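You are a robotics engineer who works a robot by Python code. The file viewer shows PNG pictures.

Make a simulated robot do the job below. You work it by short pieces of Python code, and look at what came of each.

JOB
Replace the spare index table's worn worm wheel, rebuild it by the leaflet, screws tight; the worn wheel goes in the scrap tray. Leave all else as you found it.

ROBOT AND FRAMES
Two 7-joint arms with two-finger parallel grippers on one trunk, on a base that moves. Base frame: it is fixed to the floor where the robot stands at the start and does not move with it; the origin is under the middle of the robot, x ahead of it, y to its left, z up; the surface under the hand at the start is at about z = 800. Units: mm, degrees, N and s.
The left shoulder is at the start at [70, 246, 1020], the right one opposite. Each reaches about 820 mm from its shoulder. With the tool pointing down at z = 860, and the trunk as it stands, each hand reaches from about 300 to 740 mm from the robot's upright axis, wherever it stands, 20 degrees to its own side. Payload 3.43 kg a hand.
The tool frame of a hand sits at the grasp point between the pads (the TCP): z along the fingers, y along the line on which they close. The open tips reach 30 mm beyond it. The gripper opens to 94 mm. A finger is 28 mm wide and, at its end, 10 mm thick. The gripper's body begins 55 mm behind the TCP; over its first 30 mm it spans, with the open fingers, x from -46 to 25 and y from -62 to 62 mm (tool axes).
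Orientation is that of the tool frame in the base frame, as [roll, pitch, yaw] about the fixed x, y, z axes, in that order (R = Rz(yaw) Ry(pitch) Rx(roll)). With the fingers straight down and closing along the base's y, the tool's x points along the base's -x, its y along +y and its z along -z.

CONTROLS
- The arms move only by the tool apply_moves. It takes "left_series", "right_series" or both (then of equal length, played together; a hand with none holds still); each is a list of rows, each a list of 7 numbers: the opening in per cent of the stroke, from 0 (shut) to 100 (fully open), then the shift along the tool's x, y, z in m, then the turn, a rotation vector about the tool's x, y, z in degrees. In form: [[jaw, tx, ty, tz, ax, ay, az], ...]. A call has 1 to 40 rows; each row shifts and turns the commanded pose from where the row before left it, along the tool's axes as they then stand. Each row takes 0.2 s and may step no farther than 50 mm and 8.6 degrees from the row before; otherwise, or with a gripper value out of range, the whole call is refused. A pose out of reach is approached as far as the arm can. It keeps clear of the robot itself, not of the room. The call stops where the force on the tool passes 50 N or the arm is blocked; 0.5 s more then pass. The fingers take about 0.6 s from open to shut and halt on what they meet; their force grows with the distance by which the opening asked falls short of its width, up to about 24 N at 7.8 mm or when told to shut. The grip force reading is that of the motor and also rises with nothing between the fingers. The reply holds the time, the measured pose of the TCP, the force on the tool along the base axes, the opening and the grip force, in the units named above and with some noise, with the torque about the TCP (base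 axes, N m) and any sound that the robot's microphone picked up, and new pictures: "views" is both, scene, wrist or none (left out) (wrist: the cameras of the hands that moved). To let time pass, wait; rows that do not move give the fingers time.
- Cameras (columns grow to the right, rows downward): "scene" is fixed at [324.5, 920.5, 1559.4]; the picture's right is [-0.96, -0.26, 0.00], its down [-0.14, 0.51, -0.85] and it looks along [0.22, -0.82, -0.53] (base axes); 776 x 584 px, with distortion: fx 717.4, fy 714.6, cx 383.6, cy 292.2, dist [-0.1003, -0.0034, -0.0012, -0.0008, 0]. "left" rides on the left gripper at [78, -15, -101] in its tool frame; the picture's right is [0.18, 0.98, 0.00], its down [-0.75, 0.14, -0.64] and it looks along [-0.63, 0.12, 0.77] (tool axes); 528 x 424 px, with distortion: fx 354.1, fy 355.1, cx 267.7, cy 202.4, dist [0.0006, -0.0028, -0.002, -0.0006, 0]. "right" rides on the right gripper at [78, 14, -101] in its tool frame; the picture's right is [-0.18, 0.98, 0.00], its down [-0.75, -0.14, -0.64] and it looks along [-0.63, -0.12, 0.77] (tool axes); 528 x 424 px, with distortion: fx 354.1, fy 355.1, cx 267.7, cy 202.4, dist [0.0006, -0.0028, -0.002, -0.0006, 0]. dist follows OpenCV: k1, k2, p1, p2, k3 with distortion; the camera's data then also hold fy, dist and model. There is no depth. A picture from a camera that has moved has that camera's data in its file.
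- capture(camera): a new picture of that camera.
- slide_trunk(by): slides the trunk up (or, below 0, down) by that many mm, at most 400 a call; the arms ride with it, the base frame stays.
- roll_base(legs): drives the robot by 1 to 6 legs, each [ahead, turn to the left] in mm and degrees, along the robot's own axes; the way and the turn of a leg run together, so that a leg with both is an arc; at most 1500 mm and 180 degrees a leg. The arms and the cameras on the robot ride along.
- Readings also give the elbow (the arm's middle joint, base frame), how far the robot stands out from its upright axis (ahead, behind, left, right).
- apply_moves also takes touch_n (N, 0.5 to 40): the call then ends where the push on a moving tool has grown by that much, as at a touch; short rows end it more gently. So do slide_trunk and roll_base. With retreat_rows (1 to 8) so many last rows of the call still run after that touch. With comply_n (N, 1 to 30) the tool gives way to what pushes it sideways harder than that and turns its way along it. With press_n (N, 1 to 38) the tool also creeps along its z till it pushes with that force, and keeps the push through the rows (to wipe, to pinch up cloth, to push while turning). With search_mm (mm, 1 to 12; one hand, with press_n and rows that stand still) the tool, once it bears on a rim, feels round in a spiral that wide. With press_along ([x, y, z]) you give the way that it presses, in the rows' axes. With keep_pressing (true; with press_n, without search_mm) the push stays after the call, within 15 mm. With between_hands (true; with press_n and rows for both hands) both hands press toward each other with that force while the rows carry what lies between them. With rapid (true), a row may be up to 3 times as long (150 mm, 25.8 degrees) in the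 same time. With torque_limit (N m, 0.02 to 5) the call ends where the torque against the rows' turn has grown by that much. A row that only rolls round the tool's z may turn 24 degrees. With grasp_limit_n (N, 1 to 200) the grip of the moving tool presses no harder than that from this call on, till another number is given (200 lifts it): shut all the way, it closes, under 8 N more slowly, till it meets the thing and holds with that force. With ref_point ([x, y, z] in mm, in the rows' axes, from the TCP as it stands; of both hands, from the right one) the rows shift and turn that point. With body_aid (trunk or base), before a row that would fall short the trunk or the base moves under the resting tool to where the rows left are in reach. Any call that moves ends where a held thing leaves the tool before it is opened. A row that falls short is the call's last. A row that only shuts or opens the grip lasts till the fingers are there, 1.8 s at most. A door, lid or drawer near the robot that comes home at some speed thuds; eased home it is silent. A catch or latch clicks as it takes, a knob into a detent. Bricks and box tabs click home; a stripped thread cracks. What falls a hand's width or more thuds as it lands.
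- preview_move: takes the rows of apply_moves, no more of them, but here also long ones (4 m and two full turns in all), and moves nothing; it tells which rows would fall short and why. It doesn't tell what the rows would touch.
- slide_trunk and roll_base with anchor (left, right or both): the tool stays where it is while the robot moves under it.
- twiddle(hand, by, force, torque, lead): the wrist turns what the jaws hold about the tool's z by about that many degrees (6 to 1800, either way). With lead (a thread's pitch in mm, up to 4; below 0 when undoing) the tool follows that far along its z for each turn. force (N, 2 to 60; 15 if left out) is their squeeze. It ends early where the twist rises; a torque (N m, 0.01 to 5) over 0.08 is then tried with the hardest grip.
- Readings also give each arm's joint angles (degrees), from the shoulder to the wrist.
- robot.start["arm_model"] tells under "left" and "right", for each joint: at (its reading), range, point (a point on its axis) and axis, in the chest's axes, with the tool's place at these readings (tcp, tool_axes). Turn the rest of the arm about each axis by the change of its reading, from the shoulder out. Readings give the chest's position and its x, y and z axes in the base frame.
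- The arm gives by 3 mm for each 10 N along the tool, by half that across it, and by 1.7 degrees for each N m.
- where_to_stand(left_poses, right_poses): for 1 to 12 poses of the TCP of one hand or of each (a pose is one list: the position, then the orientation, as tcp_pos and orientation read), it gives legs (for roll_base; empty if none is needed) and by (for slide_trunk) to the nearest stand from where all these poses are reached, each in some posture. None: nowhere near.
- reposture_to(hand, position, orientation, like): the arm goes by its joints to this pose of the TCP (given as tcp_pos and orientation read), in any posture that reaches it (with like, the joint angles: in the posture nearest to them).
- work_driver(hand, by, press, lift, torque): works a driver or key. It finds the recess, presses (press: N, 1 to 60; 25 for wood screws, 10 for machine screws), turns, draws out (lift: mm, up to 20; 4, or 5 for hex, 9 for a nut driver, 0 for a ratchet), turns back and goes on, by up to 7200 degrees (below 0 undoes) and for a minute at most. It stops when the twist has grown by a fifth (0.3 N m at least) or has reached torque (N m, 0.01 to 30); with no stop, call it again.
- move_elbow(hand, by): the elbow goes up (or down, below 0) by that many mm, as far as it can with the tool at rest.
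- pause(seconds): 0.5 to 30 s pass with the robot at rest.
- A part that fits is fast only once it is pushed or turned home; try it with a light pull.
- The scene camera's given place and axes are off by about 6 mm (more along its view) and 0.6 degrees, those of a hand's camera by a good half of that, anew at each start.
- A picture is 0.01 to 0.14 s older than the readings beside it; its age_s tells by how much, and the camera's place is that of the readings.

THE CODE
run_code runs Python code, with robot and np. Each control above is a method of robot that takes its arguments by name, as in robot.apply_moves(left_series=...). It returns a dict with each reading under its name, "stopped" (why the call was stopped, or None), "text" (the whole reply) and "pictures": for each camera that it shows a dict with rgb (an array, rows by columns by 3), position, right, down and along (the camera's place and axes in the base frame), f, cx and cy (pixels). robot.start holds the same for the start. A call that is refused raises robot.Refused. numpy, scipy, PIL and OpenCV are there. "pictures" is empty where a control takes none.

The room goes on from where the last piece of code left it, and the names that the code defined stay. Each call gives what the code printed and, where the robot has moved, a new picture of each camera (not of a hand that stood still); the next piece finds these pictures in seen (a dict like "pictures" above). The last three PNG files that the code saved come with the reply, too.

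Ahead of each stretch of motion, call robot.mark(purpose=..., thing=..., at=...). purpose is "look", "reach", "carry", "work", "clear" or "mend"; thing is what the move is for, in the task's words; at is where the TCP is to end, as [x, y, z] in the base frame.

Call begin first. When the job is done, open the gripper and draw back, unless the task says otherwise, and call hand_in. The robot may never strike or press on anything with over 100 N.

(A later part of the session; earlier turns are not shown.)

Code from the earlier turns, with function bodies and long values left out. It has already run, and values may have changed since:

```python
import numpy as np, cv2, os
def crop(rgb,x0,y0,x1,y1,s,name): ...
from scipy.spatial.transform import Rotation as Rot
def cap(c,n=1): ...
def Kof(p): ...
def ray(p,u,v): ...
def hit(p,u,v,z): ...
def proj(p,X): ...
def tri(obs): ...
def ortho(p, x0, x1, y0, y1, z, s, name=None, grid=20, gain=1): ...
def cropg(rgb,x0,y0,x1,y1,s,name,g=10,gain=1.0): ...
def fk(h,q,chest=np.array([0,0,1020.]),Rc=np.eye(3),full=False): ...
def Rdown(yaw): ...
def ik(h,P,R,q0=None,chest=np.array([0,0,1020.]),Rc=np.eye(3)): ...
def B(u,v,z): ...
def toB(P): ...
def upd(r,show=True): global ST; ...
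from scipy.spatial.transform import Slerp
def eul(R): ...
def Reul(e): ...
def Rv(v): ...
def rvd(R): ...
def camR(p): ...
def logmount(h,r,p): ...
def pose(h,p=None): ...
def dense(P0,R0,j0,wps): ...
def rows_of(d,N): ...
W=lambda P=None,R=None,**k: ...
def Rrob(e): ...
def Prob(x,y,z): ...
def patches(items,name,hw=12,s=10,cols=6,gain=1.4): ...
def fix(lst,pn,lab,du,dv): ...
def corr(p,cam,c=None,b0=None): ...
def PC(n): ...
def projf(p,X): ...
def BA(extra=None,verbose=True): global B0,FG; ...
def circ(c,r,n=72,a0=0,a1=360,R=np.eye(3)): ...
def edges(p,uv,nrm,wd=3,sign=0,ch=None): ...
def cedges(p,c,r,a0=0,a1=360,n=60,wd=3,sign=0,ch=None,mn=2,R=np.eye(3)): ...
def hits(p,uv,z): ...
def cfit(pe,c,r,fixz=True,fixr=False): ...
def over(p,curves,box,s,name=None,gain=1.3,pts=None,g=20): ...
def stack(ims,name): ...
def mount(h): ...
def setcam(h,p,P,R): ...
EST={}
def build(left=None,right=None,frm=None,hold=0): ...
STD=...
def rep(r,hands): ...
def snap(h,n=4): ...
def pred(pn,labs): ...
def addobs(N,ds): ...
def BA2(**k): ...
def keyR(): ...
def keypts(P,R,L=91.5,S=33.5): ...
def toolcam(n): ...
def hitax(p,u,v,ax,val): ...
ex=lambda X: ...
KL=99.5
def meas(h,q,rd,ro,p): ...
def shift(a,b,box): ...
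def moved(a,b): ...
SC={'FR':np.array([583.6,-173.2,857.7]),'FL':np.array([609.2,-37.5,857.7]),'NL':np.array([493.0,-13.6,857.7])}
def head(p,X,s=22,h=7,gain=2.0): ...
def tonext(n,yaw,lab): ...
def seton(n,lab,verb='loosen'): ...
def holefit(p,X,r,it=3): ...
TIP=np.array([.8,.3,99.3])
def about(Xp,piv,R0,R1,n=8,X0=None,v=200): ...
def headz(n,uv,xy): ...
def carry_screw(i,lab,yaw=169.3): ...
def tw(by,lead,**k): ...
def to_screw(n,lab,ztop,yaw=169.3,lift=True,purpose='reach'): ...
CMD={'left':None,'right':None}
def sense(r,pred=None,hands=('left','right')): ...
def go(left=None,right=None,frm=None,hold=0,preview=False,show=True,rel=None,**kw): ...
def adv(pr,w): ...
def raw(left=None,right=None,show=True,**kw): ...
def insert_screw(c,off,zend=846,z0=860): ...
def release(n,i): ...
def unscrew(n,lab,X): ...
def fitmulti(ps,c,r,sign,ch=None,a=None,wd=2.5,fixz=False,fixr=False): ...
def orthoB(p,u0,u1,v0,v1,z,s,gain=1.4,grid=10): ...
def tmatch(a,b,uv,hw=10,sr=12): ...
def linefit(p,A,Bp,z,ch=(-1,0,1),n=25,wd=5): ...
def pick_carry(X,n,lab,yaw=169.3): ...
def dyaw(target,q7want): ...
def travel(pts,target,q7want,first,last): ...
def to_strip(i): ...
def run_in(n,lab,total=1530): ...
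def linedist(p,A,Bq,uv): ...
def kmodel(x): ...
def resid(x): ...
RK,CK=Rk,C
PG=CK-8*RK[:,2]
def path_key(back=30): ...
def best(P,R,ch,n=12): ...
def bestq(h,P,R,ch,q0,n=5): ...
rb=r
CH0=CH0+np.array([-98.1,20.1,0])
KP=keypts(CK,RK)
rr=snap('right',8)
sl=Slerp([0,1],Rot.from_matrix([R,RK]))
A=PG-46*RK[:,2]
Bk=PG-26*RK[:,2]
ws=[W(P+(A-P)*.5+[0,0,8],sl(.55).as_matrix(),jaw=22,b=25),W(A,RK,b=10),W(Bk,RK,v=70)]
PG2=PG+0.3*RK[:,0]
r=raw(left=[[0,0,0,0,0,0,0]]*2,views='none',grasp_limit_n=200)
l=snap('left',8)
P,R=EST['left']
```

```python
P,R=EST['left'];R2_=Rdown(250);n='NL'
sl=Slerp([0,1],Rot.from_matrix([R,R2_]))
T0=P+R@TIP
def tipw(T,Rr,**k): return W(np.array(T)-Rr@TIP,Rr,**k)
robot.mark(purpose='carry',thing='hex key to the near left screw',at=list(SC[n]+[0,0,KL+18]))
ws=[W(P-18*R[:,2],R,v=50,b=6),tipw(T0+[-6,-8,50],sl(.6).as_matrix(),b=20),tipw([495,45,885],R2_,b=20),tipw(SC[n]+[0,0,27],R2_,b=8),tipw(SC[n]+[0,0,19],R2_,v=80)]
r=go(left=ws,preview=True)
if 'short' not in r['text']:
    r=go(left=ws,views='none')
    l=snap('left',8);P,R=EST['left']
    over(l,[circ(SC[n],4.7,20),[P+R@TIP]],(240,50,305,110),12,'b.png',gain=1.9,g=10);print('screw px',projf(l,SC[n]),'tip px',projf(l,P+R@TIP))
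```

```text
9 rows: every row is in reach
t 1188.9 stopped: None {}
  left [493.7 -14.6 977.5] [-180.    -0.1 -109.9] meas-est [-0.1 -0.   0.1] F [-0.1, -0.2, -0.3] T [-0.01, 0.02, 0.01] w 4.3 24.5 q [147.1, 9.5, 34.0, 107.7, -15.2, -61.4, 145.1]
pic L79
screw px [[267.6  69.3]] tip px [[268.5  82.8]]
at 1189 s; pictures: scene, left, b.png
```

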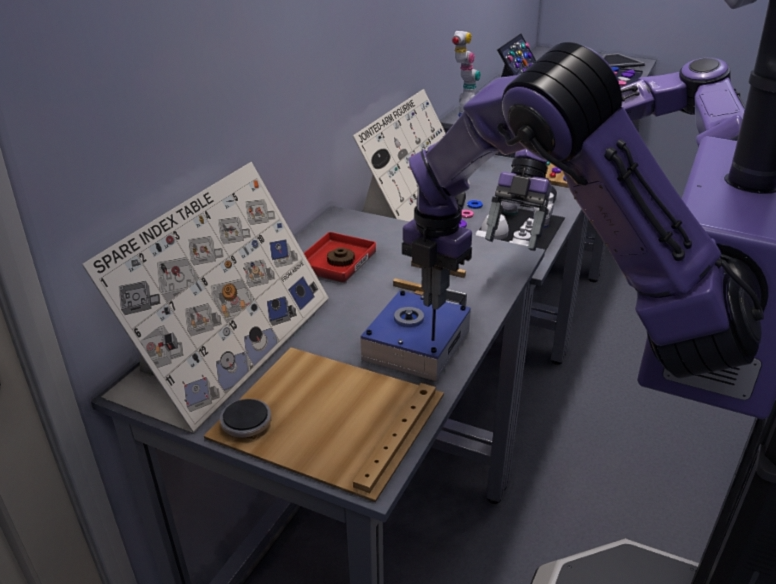

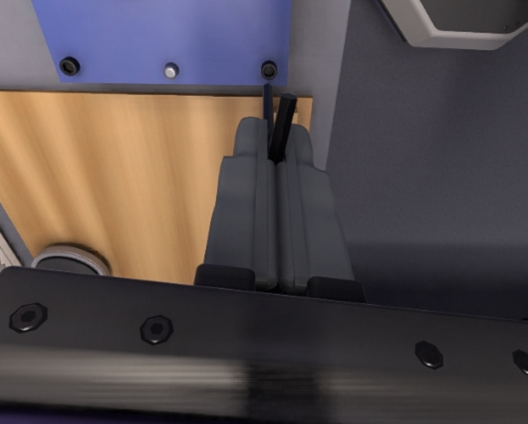

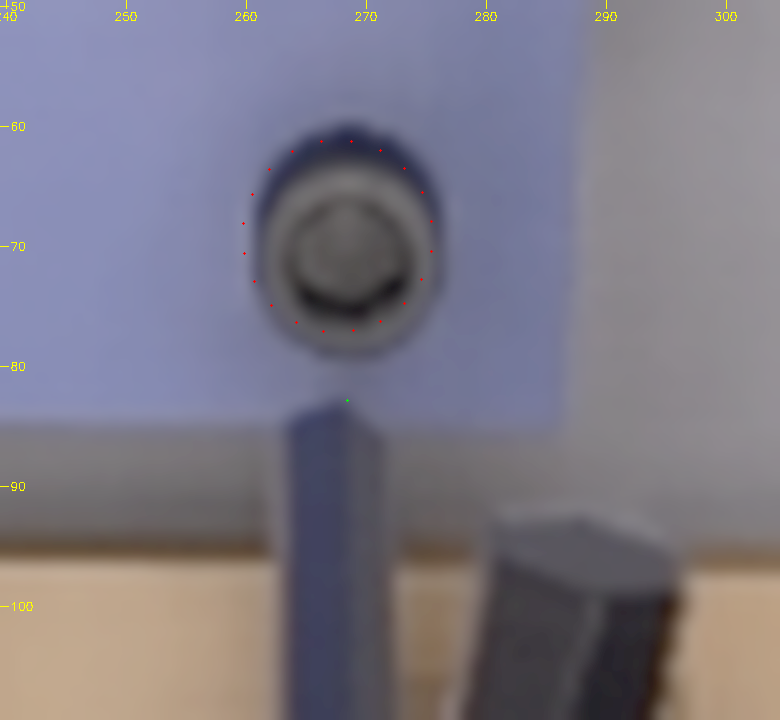

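```python
l79=l
tp=hitax(toolcam('L79'),267.3,87.4,2,99.3);print('tip',tp)
X=hit(l,268.6,71.0,857.7);print('screw',X,SC['NL'])
P,R=EST['left']
rr=snap('right',10);s=snap('scene',10)
kp=[np.linspace(P+8*R[:,2],P+R@tp,16),circ(X,4.7,12)]
uv=projf(rr,P+R@tp)[0];print(uv)
a=over(rr,kp,(uv[0]-25,uv[1]-35,uv[0]+25,uv[1]+35),11,None,gain=1.9,g=10)
uv=projf(s,P+R@tp)[0]
b=over(s,kp,(uv[0]-20,uv[1]-45,uv[0]+20,uv[1]+25),11,None,gain=1.9,g=10)
stack([a,b],'a.png')
```

```text
tip [-1.8  0.1 99.3]
screw [493.1 -14.6 857.7] [493.5 -15.7 857.7]
pic R40
pic S25
[280.7 226.9]
at 1189 s; pictures: a.png
```

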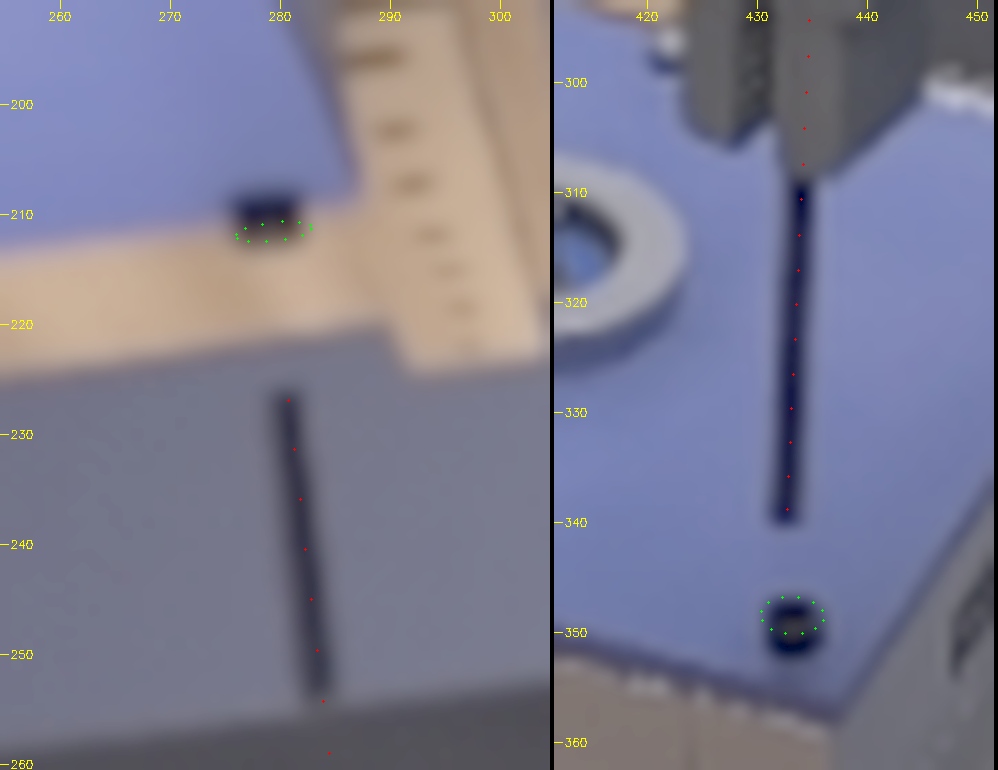

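```python
TIP=np.array([-1.8,0.1,99.3]);SC['NL']=X.copy()
seton('NL','near left','tighten')
def tighten(N=36,step=4,tq=.2,still=3):
    y0=eul(EST['left'][1])[2]
    r=raw(left=[[0,0,0,0,0,0,0]]*still+[[0,0,0,0,0,0,step]]*N,ref_point=list(TIP),press_n=8,torque_limit=tq,views='none')
    P,R=EST['left'];print('turned',round((y0-eul(R)[2])%360,1),'tip',P+R@TIP, r.get('sound') or r.get('sounds'));return r
r=tighten()
print(r['text'])
```

```text
t 1189.8 stopped: None {}
  left [492.8 -16.5 959.2] [-180.     0.  -109.9] meas-est [ 0.2 -0.1  0.2] F [0.5, 1.3, 3.6] T [0.12, -0.01, 0.04] w 4.3 23.8 q [145.4, 8.0, 33.2, 108.0, -16.6, -58.3, 144.7]
t 1195.0 stopped: stopped in row 20 (left hand): the torque grew by the amount asked; the commanded pose is now the measured one {'stopped in row 20 (left hand)': 'the torque grew by the amount asked; the commanded pose is now the measured one'}
  left [491.5 -14.8 955.4] [-179.9    0.1 -174.9] meas-est [0. 0. 0.] F [-0.3, 0.7, 1.9] T [0.03, 0.02, 0.01] w 4.3 24.1 q [137.3, 18.2, 42.4, 108.7, -30.8, -66.2, 93.2]
turned 65.0 tip [493.5 -14.6 856.1] None
time_s: 1195.0
left_tcp_pos: [491.3, -14.5, 954.4]
left_orientation: [-179.9, 0.1, -174.9]
left_ft_force: [-0.3, 0.7, 1.9]
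left_torque: [0.03, 0.02, 0.01]
left_grip_width: 4.3
left_grip_force: 24.1
left_joint angles: [137.3, 18.2, 42.4, 108.7, -30.8, -66.2, 93.2]
left_elbow: [370.8, 251.5, 1311.8]
right_tcp_pos: [401.8, -333.8, 930.8]
right_orientation: [-180.0, 35.0, -101.3]
right_ft_force: [0.6, 0.8, -0.3]
right_torque: [-0.02, 0.01, -0.02]
right_grip_width: 74.7
right_grip_force: 0.2
right_joint angles: [139.4, 72.8, 29.1, 116.7, -31.2, -66.2, -52.3]
right_elbow: [76.5, -540.4, 1179.8]
left joints allow a turn about the tool's z of: [330.0, -120.0]
trunk travel left (down, up): [-702.0, 138.0]
robot x, y, heading: [33.3, -5.1, -12.1]
stands out: [506.0, 272.0, 389.0, 594.0]
chest position: [33.6, -4.0, 1121.3]
chest axes: [[0.9781, -0.2082, -0.0002], [0.2082, 0.9781, 0.0001], [0.0002, -0.0002, 1.0]]
stopped in row 20 (left hand): the torque grew by the amount asked; the commanded pose is now the measured one
at 1195 s; pictures: scene, left
```

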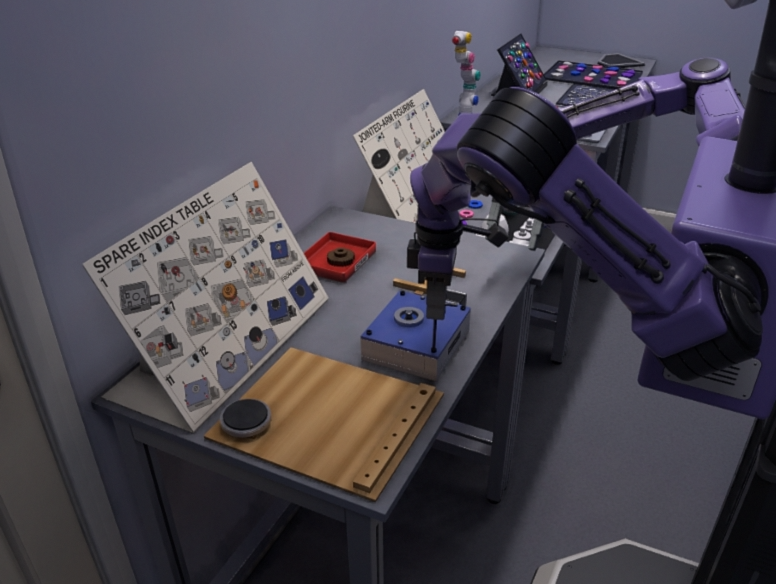

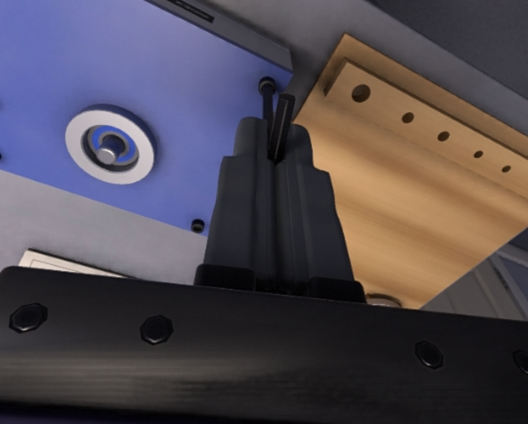

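```python
def snug(N=16,step=1.5,tq=.28):
    y0=eul(EST['left'][1])[2]
    r=raw(left=[[0,0,0,0,0,0,step]]*N,ref_point=list(TIP),press_n=8,torque_limit=tq,views='none')
    P,R=EST['left'];print('turned',round((y0-eul(R)[2]+180)%360-180,1),'tip',P+R@TIP,[(k,r[k]) for k in r if 'sound' in k or 'hear' in k]);return r
r=snug()
l=snap('left',8);P,R=EST['left']
over(l,[keypts(P+8*R[:,2],R),circ(SC['NL'],4.7,20)],(235,60,315,170),8,'a.png',gain=1.9,g=10)
```

```text
t 1199.2 stopped: stopped in row 11 (left hand): the torque grew by the amount asked; the commanded pose is now the measured one {'stopped in row 11 (left hand)': 'the torque grew by the amount asked; the commanded pose is now the measured one'}
  left [492.5 -14.8 955.3] [179.9  -0.1 172.7] meas-est [0. 0. 0.] F [0.0, -0.2, -0.2] T [0.04, 0.03, 0.12] w 4.4 23.9 q [135.6, 19.6, 44.1, 108.3, -32.2, -68.3, 82.6]
turned 12.4 tip [494.2 -14.7 856. ] []
pic L80
at 1199 s; pictures: scene, left, a.png
```

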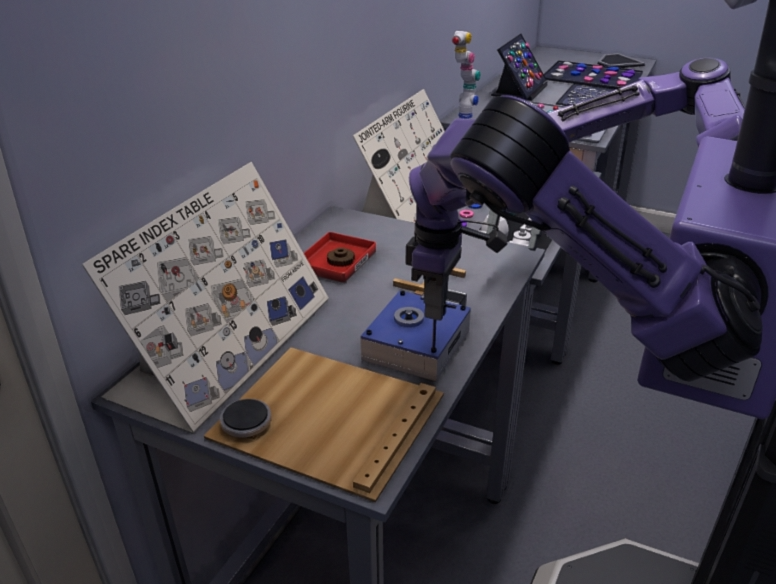

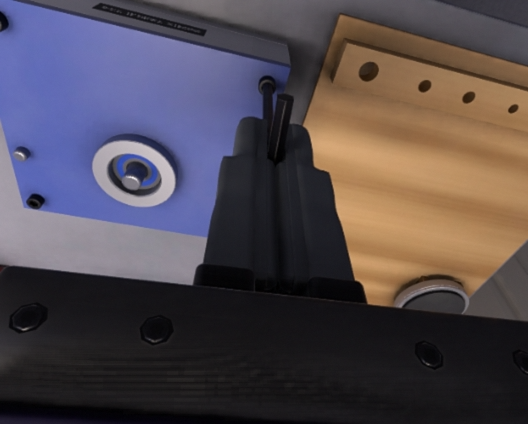

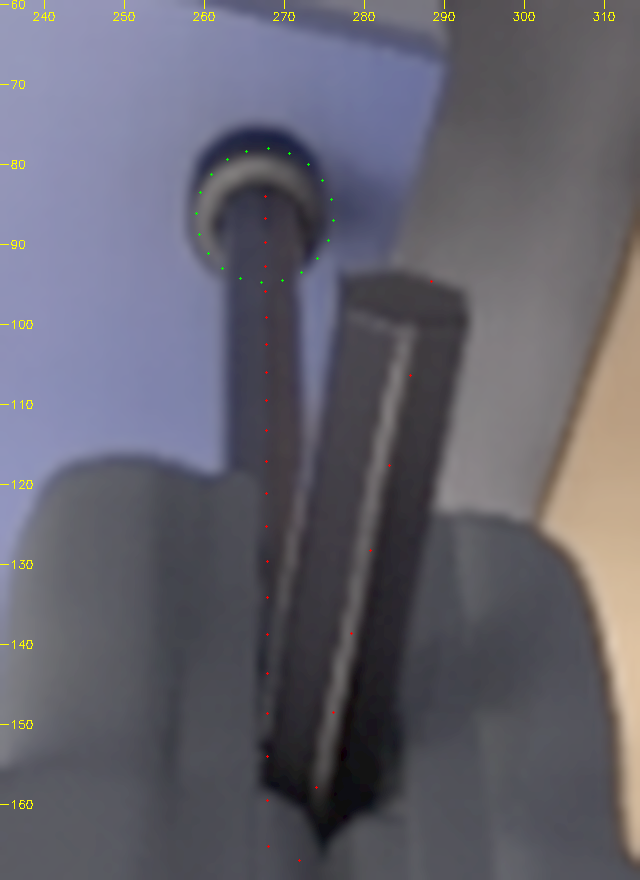

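```python
y0=eul(EST['left'][1])[2]
r=raw(left=[[0,0,0,0,0,0,1.0]]*3+[[0,0,0,0,0,0,0]]*2,ref_point=list(TIP),press_n=6,views='none')
print(y0-eul(EST['left'][1])[2]);print([ (k,r[k]) for k in r if k not in STD and not k.startswith('right')])
l=snap('left',8);P,R=EST['left']
over(l,[keypts(P+8*R[:,2],R),circ(SC['NL'],4.7,20)],(235,60,315,170),8,'a.png',gain=1.9,g=10)
```

```text
t 1200.5 stopped: None {}
  left [492.5 -14.9 955.5] [-180.     0.1  170. ] meas-est [0. 0. 0.] F [1.2, -1.3, 5.4] T [0.12, 0.06, 0.36] w 4.7 24.2 q [135.3, 20.1, 44.5, 108.4, -32.8, -68.5, 80.2]
2.7684035992252802
[('left_tcp_pos', [492.5, -14.2, 955.4]), ('left_orientation', [-180.0, 0.1, 170.0]), ('left_ft_force', [1.2, -1.3, 5.4]), ('left_mean force', [0.83, -0.94, 5.47]), ('left_torque', [0.12, 0.06, 0.36]), ('left_grip_width', 4.7), ('left_grip_force', 24.2), ('left_joint angles', [135.3, 20.1, 44.5, 108.4, -32.8, -68.5, 80.2]), ('left_elbow', [377.3, 256.3, 1304.3]), ("left joints allow a turn about the tool's z of", [310.0, -140.0])]
pic L81
at 1200 s; pictures: scene, a.png
```

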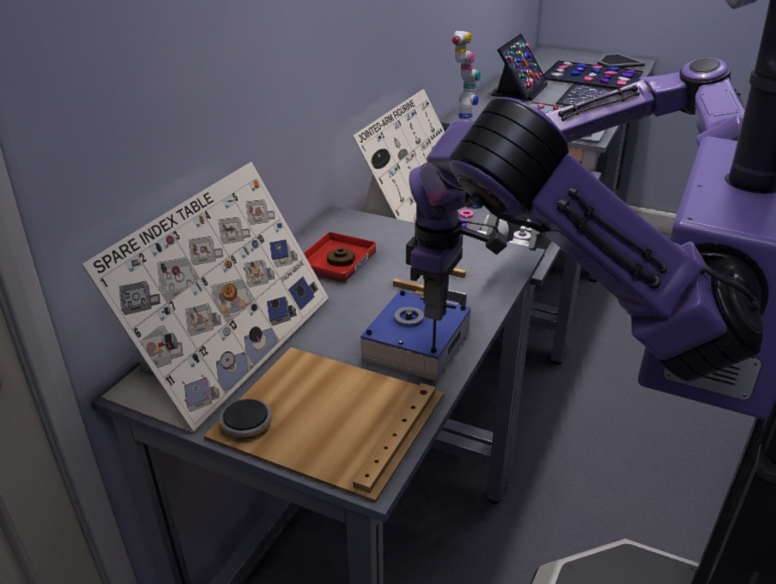

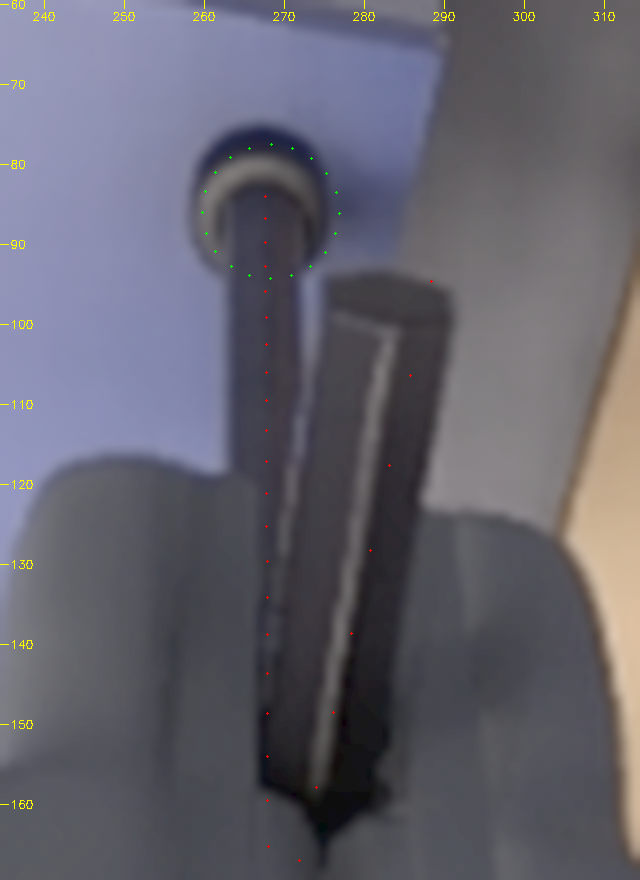

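```python
def tonext2(n,yaw,lab):
    P,R=EST['left'];R2_=Rdown(yaw);T=P+R@TIP;R1=Rdown(eul(R)[2]+6)
    robot.mark(purpose='carry',thing='hex key to the %s screw'%lab,at=list(SC[n]+[0,0,KL+18]))
    r=go(left=[tipw(T+[0,0,1],R1,v=30,b=.5),tipw(T+[0,0,30],R1,b=12,v=120),tipw(SC[n]+[0,0,28],R2_,b=8),tipw(SC[n]+[0,0,19],R2_,v=80)],views='none')
    l=snap('left',8);P,R=EST['left']
    over(l,[circ(SC[n],4.7,20),[P+R@TIP]],(240,50,305,110),12,'b.png',gain=1.9,g=10);print('screw px',projf(l,SC[n]),'tip px',projf(l,P+R@TIP));return l
l=tonext2('FR',235,'far right')
```

```text
t 1204.4 stopped: None {}
  left [ 580.9 -176.   973.1] [ 179.8    0.  -125.9] meas-est [0. 0. 0.] F [0.0, 0.2, 0.9] T [0.02, 0.02, -0.01] w 4.4 23.7 q [120.6, -15.9, 37.1, 52.2, -0.4, -85.8, 132.2]
pic L82
screw px [[265.2  80. ]] tip px [[267.3  87.3]]
at 1204 s; pictures: scene, left, b.png
```

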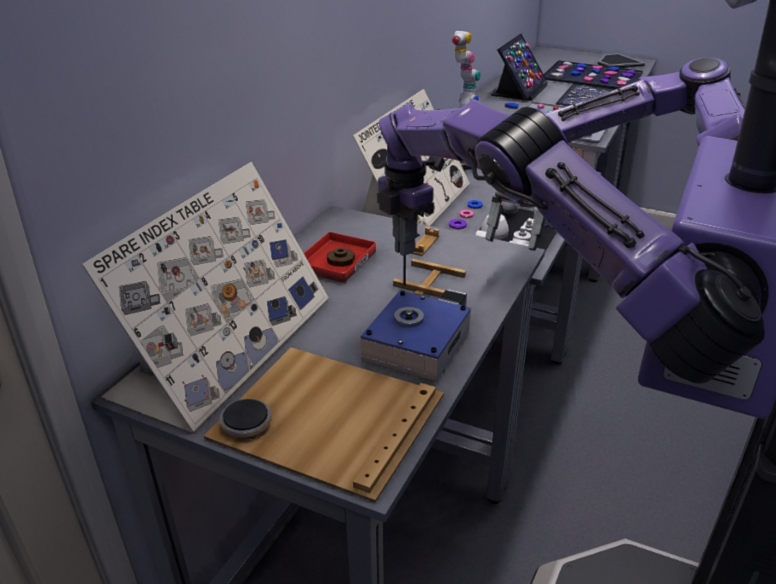

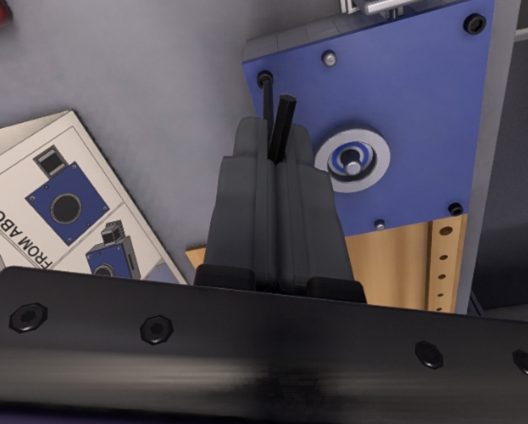

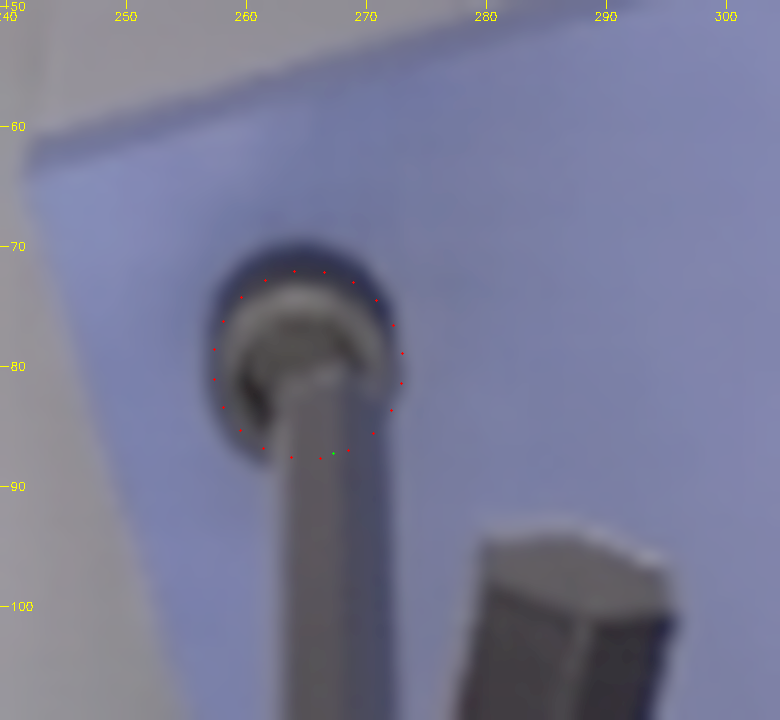

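```python
TIP=hitax(toolcam('L82'),267.1,84.8,2,99.3);X=hit(l,264.7,80.9,857.7);print(TIP,X,SC['FR']);SC['FR']=X.copy()
seton('FR','far right','tighten')
r=tighten(N=37,step=3.5,tq=.3)
```

```text
[-0.4 -0.3 99.3] [ 584.1 -172.5  857.7] [ 583.7 -172.8  857.7]
t 1205.2 stopped: None {}
  left [ 583.9 -171.7  959. ] [-179.9   -0.3 -125.5] meas-est [0. 0. 0.] F [1.5, 0.7, 0.7] T [-0.05, 0.02, -0.01] w 4.4 24.8 q [119.8, -15.3, 36.2, 53.6, -1.5, -82.8, 131.1]
t 1213.7 stopped: None {}
  left [ 584.2 -171.5  958.4] [179.8   0.2 105.2] meas-est [0. 0. 0.] F [-0.3, 0.6, 8.0] T [0.1, 0.03, 0.03] w 4.4 24.0 q [111.4, -7.4, 55.5, 53.6, -23.1, -90.5, 13.2]
turned 129.3 tip [ 584.5 -172.2  859.1] None
at 1214 s; pictures: scene, left
```

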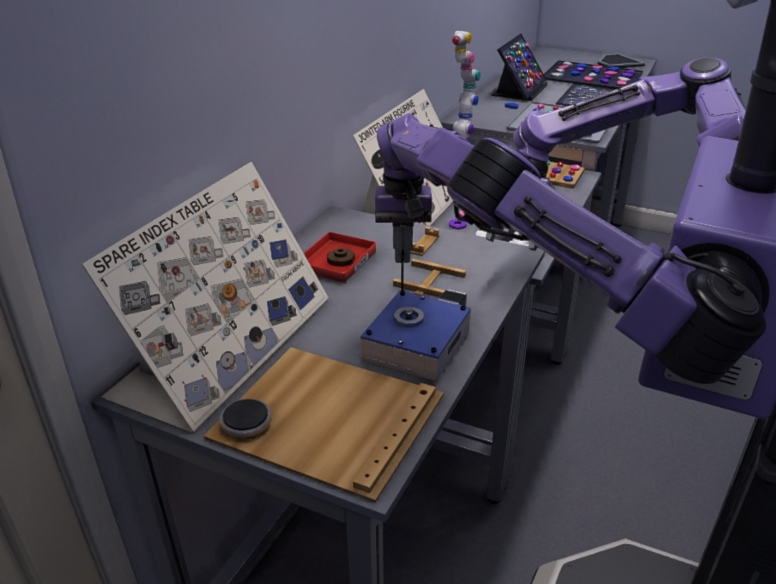

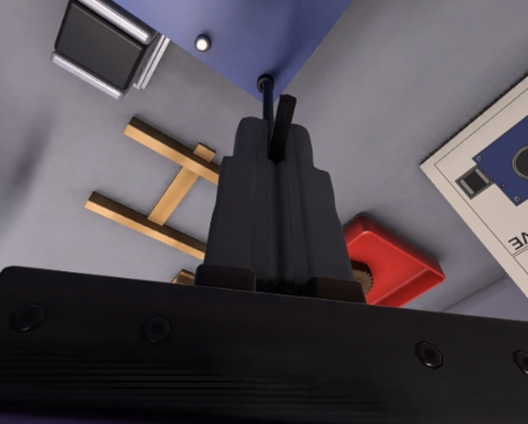

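```python
l=snap('left',10);P,R=EST['left'];rr=snap('right',10);s=snap('scene',10)
a=over(l,[[P+R@TIP],circ(SC['FR'],4.7,20)],(245,62,295,112),14,None,gain=2.0,g=10)
kp=[np.linspace(P+8*R[:,2],P+R@TIP,16),circ(SC['FR'],4.7,12)]
uv=projf(rr,P+R@TIP)[0];print(uv)
b=over(rr,kp,(uv[0]-20,uv[1]-25,uv[0]+20,uv[1]+25),14,None,gain=1.9,g=10)
stack([a,b],'a.png')
```

```text
pic L83
pic R41
pic S26
[145.5 198.2]
at 1214 s; pictures: a.png
```

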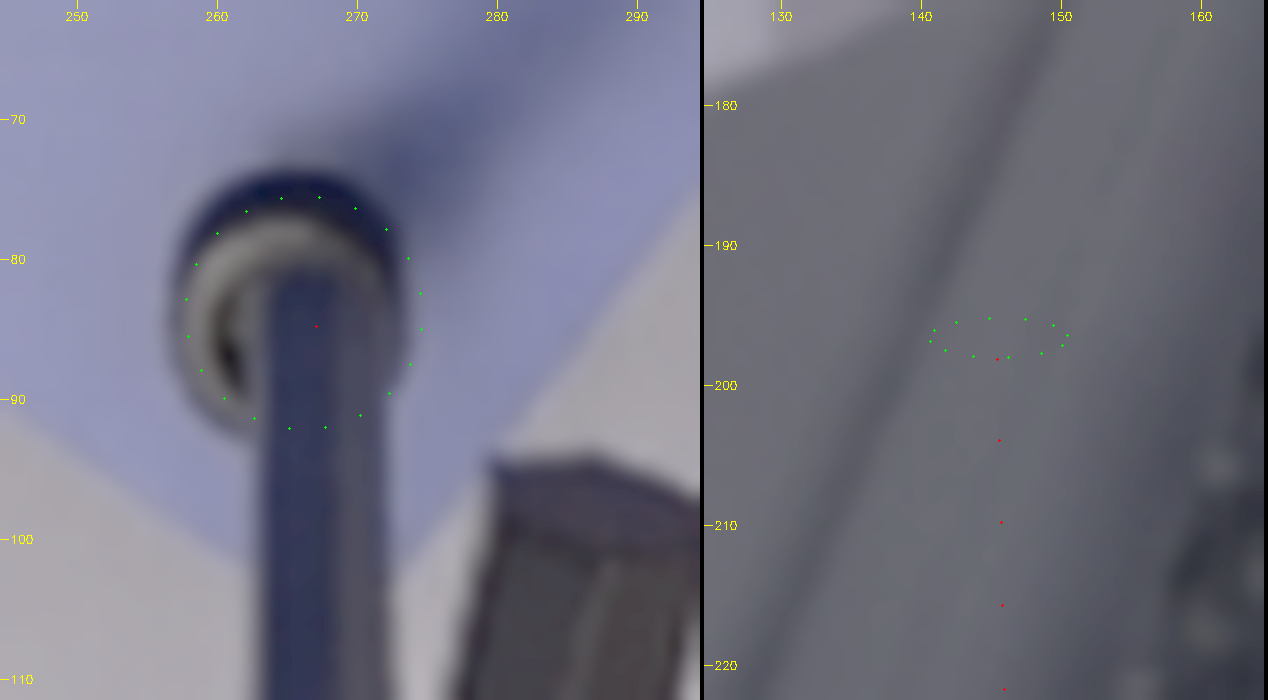

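```python
P,R=EST['left'];zt=(P+R@TIP)[2]
d=hit(l,265.1,85.0,zt)-hit(l,267.3,85.0,zt);print(d)
robot.mark(purpose='mend',thing='far right screw: centre the hex key in its socket',at=list(P+d))
go(left=[W(P+[0,0,3],R,v=30,b=.5),W(P+d+[0,0,2],R,v=20)],views='none')
l=snap('left',10);P,R=EST['left']
over(l,[[P+R@TIP],circ(SC['FR'],4.7,20)],(245,62,295,112),14,'a.png',gain=2.0,g=10);print(projf(l,P+R@TIP),projf(l,np.r_[(P+R@TIP)[:2],858.6]))
```

```text
[-1.1 -0.5  0. ]
t 1214.4 stopped: None {}
  left [ 583.8 -171.6  958.6] [179.6   0.2 105. ] meas-est [0. 0. 0.] F [-0.2, 0.0, 3.5] T [0.0, -0.09, 0.0] w 4.4 25.1 q [111.6, -7.4, 55.4, 53.9, -23.2, -90.3, 13.1]
pic L84
[[267.1  84.8]] [[267.1  84.3]]
at 1214 s; pictures: scene, a.png
```

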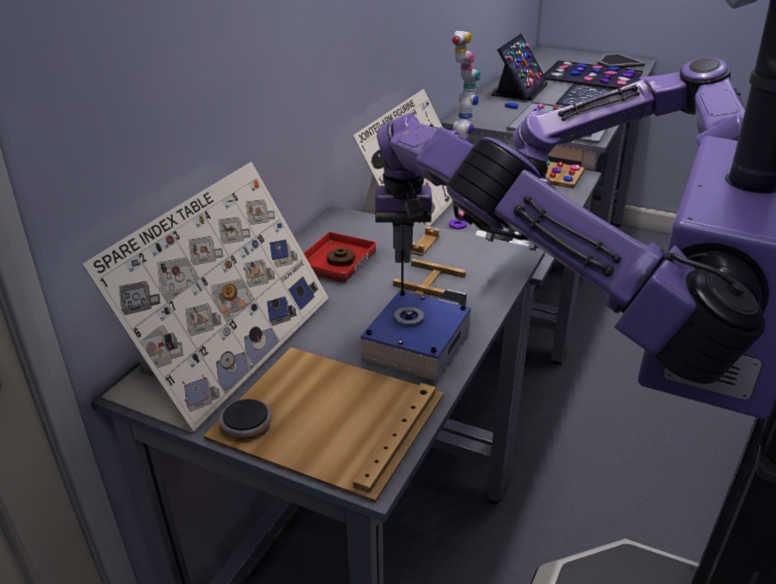

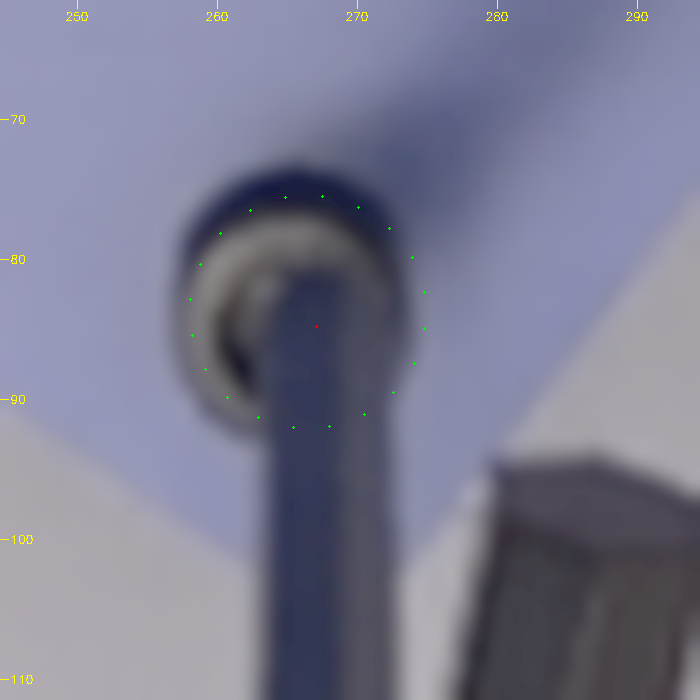

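```python
raw(left=[[0,0,0,-.0028,0,0,0]],views='none')
l=snap('left',10);P,R=EST['left']
over(l,[[np.r_[(P+R@TIP)[:2],858.6]],circ(SC['FR'],4.7,20)],(245,62,295,112),14,'a.png',gain=2.0,g=10);print(P+R@TIP,projf(l,P+R@TIP),projf(l,np.r_[(P+R@TIP)[:2],858.6]))
```

```text
t 1214.8 stopped: None {}
  left [ 583.5 -171.8  959.1] [179.9   0.1 105. ] meas-est [0. 0. 0.] F [0.4, -0.2, -0.5] T [0.02, 0.03, 0.02] w 4.4 23.7 q [111.6, -7.4, 55.5, 53.8, -22.9, -90.5, 13.1]
pic L85
[ 583.5 -172.4  859.8] [[267.1  84.8]] [[267.1  84. ]]
at 1215 s; pictures: scene, a.png
```

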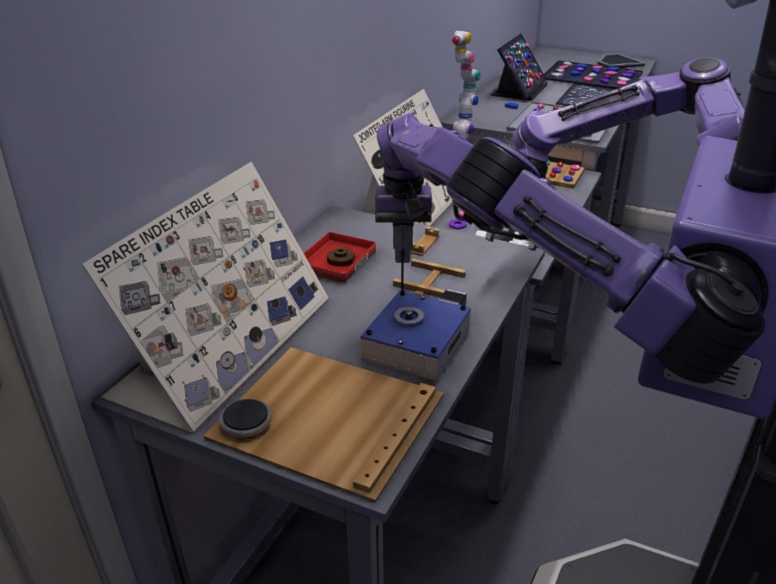

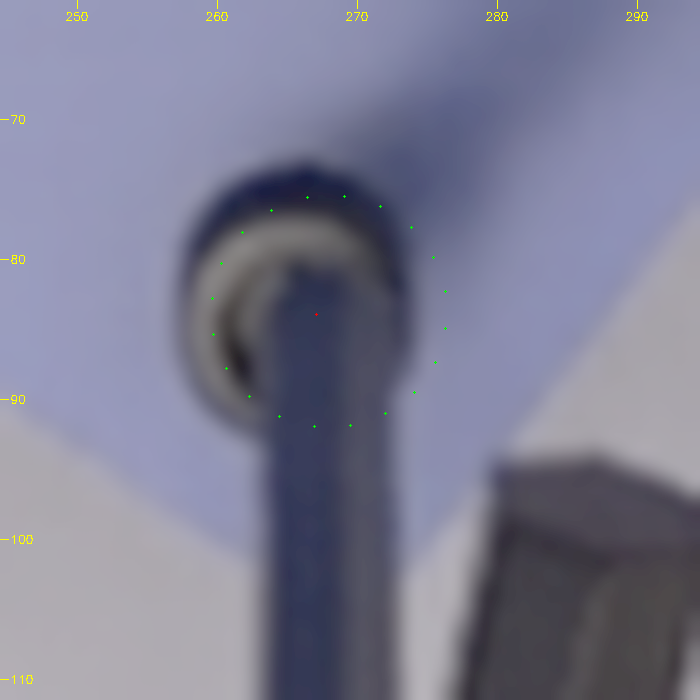

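```python
raw(left=[[0,-.0002,-.0013,-.0005,0,0,0]],views='none')
l=snap('left',10);P,R=EST['left']
over(l,[[np.r_[(P+R@TIP)[:2],858.6]]],(245,62,295,112),14,'a.png',gain=2.0,g=10);print(P+R@TIP,projf(l,P+R@TIP),projf(l,np.r_[(P+R@TIP)[:2],858.6]))
```

```text
t 1215.3 stopped: None {}
  left [ 582.1 -172.2  960.2] [179.9   0.1 105. ] meas-est [-0.2  0.1  0.5] F [-0.3, 0.2, -0.2] T [0.03, -0.01, 0.0] w 4.4 23.9 q [111.9, -7.4, 55.5, 54.1, -22.8, -90.5, 13.3]
pic L86
[ 582.2 -172.9  860.9] [[267.1  84.8]] [[267.1  83.2]]
at 1215 s; pictures: scene, a.png
```

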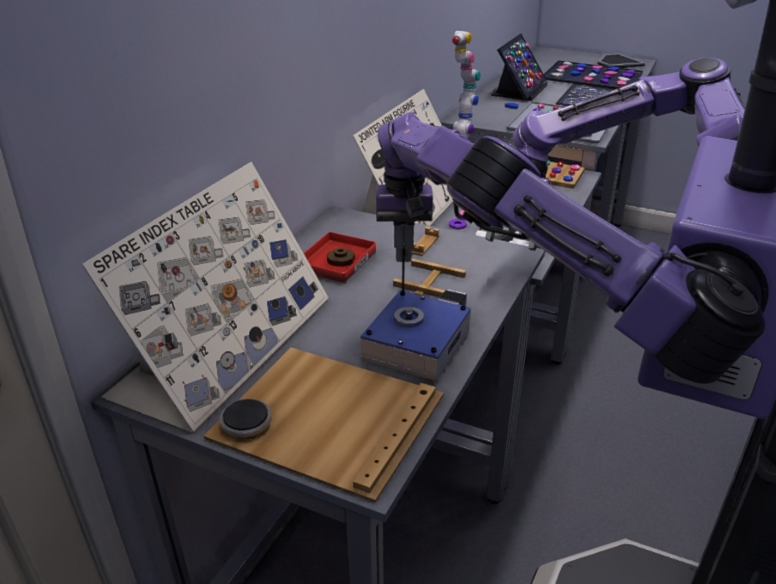

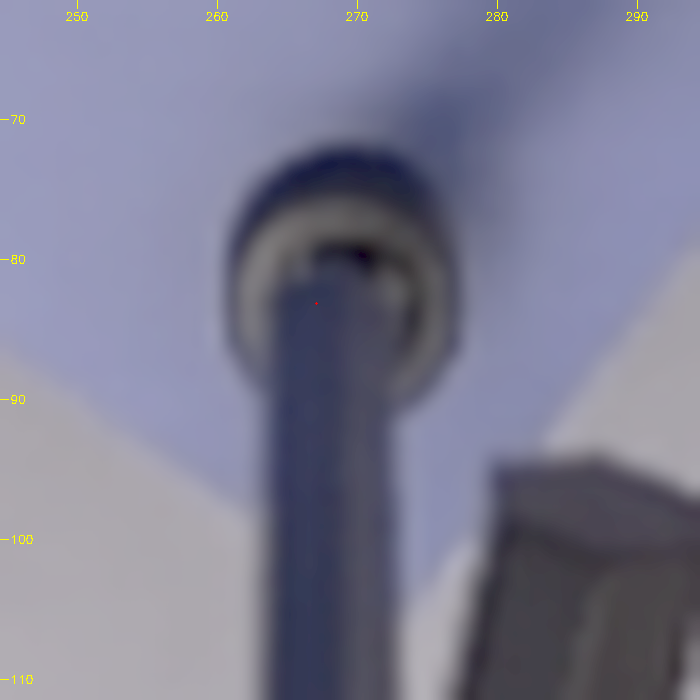

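```python
TIP=hitax(toolcam('L86'),267.9,84.7,2,99.3);print(TIP)
robot.mark(purpose='work',thing='far right screw: tighten with the hex key',at=list(SC['FR']+[0,0,97.5]))
def tighten(N=36,step=3.5,tq=.3,first=(0,0),still=3):
    y0=eul(EST['left'][1])[2]
    r=raw(left=[[0,first[0]/1000,first[1]/1000,0,0,0,0]]+[[0,0,0,0,0,0,0]]*(still-1)+[[0,0,0,0,0,0,step]]*N,ref_point=list(TIP),press_n=8,torque_limit=tq,views='none')
    P,R=EST['left'];print('turned',round((y0-eul(R)[2])%360,1),'tip',P+R@TIP,[(k,r[k]) for k in r if 'sound' in k or 'hear' in k]);return r
r=tighten(N=26,first=(.1,.45))
l=snap('left',10);P,R=EST['left']
over(l,[[P+R@TIP]],(245,62,295,112),14,'a.png',gain=2.0,g=10)
```

```text
[-0.3  0.2 99.3]
t 1220.4 stopped: stopped in row 16 (left hand): the torque grew by the amount asked; the commanded pose is now the measured one {'stopped in row 16 (left hand)': 'the torque grew by the amount asked; the commanded pose is now the measured one'}
  left [ 582.8 -172.6  955.1] [179.7  -0.1  65.3] meas-est [0. 0. 0.] F [-0.4, -1.1, 0.5] T [0.0, -0.03, 0.17] w 4.5 23.8 q [108.6, -5.9, 60.7, 53.9, -28.5, -92.7, -23.8]
turned 39.7 tip [ 583.3 -173.1  855.8] []
pic L87
at 1220 s; pictures: scene, left, a.png
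```

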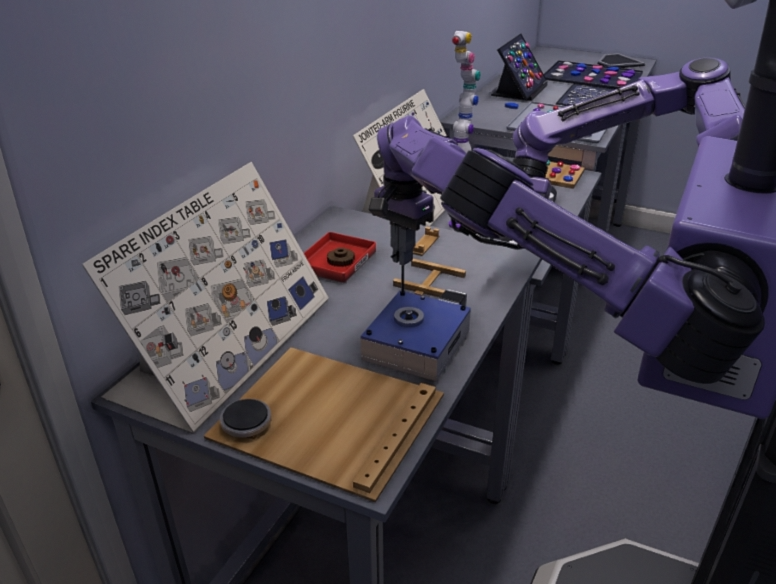

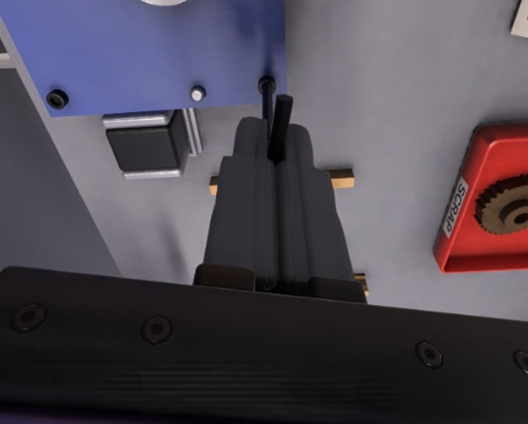

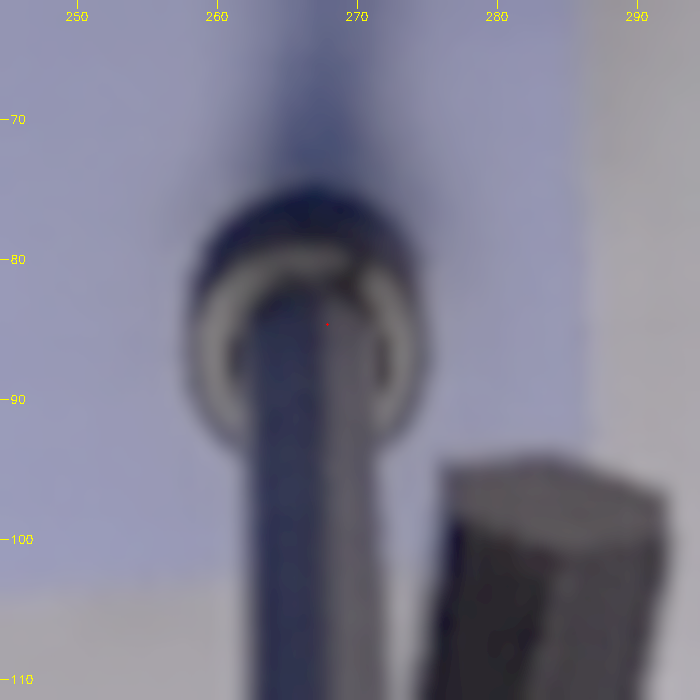

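```python
def finalpull(deg=2.4):
    r=raw(left=[[0,0,0,0,0,0,deg/3]]*3+[[0,0,0,0,0,0,0]]*2,ref_point=list(TIP),press_n=6,views='none')
    print([(k,r[k]) for k in r if 'sound' in k or 'hear' in k]);return r['left_torque'][2]
tq=finalpull()
if tq>.26: l=tonext2('FL',190,'far left')
```

```text
t 1221.5 stopped: None {}
  left [ 584.2 -172.3  955. ] [179.6  -0.   63.4] meas-est [0. 0. 0.] F [-0.8, -0.2, 6.6] T [0.1, -0.11, 0.28] w 4.5 24.2 q [108.3, -5.9, 60.9, 53.4, -28.8, -92.9, -25.9]
[]
t 1227.0 stopped: None {}
  left [609.7 -36.8 973.8] [-180.    -0.  -170.7] meas-est [0. 0. 0.] F [0.2, 0.1, -0.4] T [0.0, -0.03, -0.01] w 4.6 23.8 q [131.6, 2.6, 30.5, 76.9, -6.7, -73.5, 74.9]
pic L88
screw px [[268.7  72.1]] tip px [[267.9  84.7]]
at 1227 s; pictures: scene, left, b.png
```

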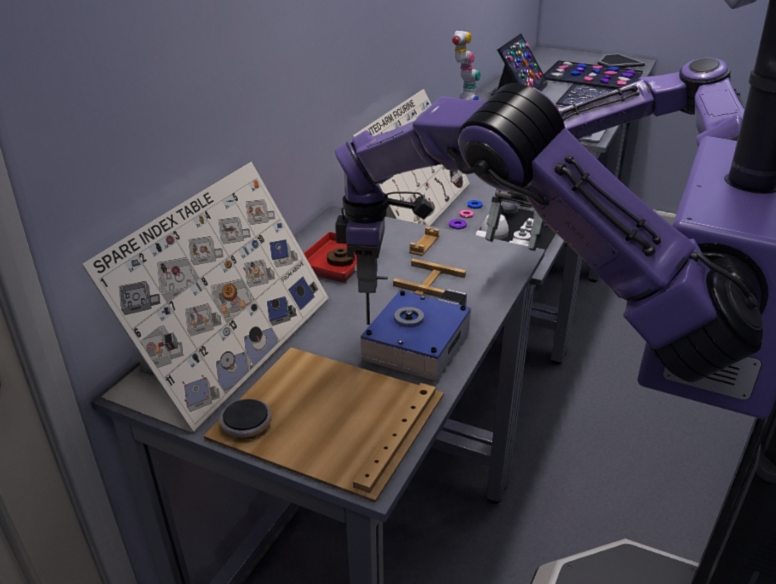

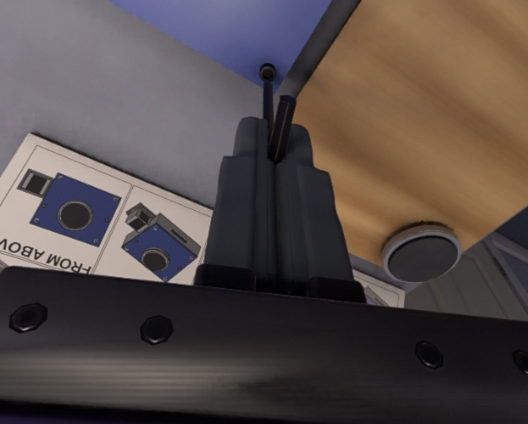

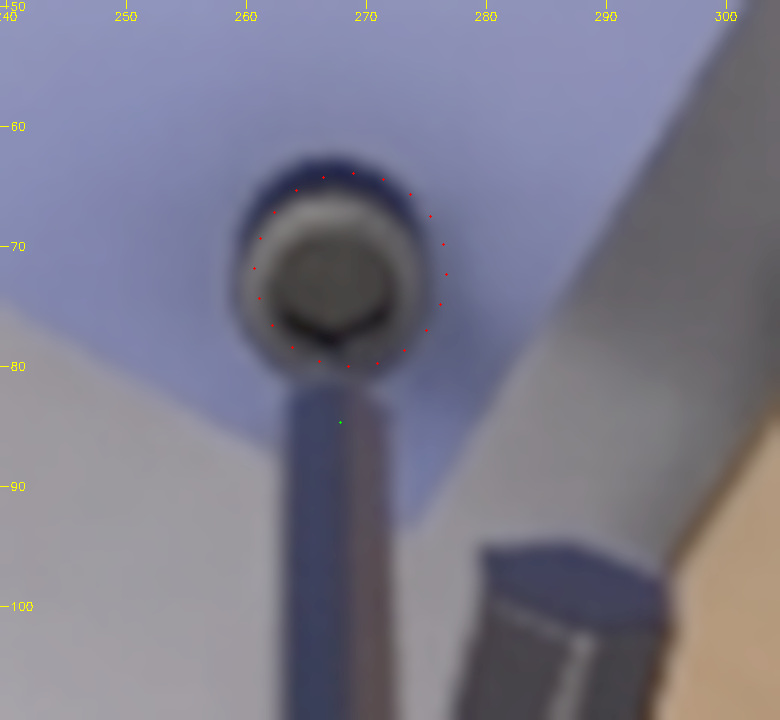

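```python
TIP=hitax(toolcam('L88'),267.4,84.9,2,99.3);X=hit(l,267.0,73.5,857.7);print(TIP,X,SC['FL']);SC['FL']=X.copy()
def seton2(n,lab):
    X=SC[n];R=Rdown(eul(EST['left'][1])[2])
    robot.mark(purpose='work',thing='%s screw: tighten with the hex key'%lab,at=list(X-R@TIP))
    go(left=[W(X+[0,0,3.6]-R@TIP,R,v=60)],views='none')
    l=snap('left',10);P,R=EST['left'];Y=np.r_[(P+R@TIP)[:2],858.8]
    over(l,[[Y]],(245,62,295,112),14,'a.png',gain=2.0,g=10);print(P+R@TIP,'aim px',projf(l,Y));return l
l=seton2('FL','far left')
```

```text
[-0.4 -0.1 99.3] [610.  -37.1 857.7] [608.9 -36.4 857.7]
t 1227.9 stopped: None {}
  left [609.6 -37.  960.3] [-179.9   -0.  -170.6] meas-est [ 0.   0.1 -0.2] F [-0.1, 0.9, -1.0] T [0.01, 0.0, 0.03] w 4.6 23.1 q [130.4, 2.2, 29.9, 77.1, -7.4, -71.6, 74.4]
pic L89
[610.  -37.1 861. ] aim px [[267.4  83.3]]
at 1228 s; pictures: scene, left, a.png
```

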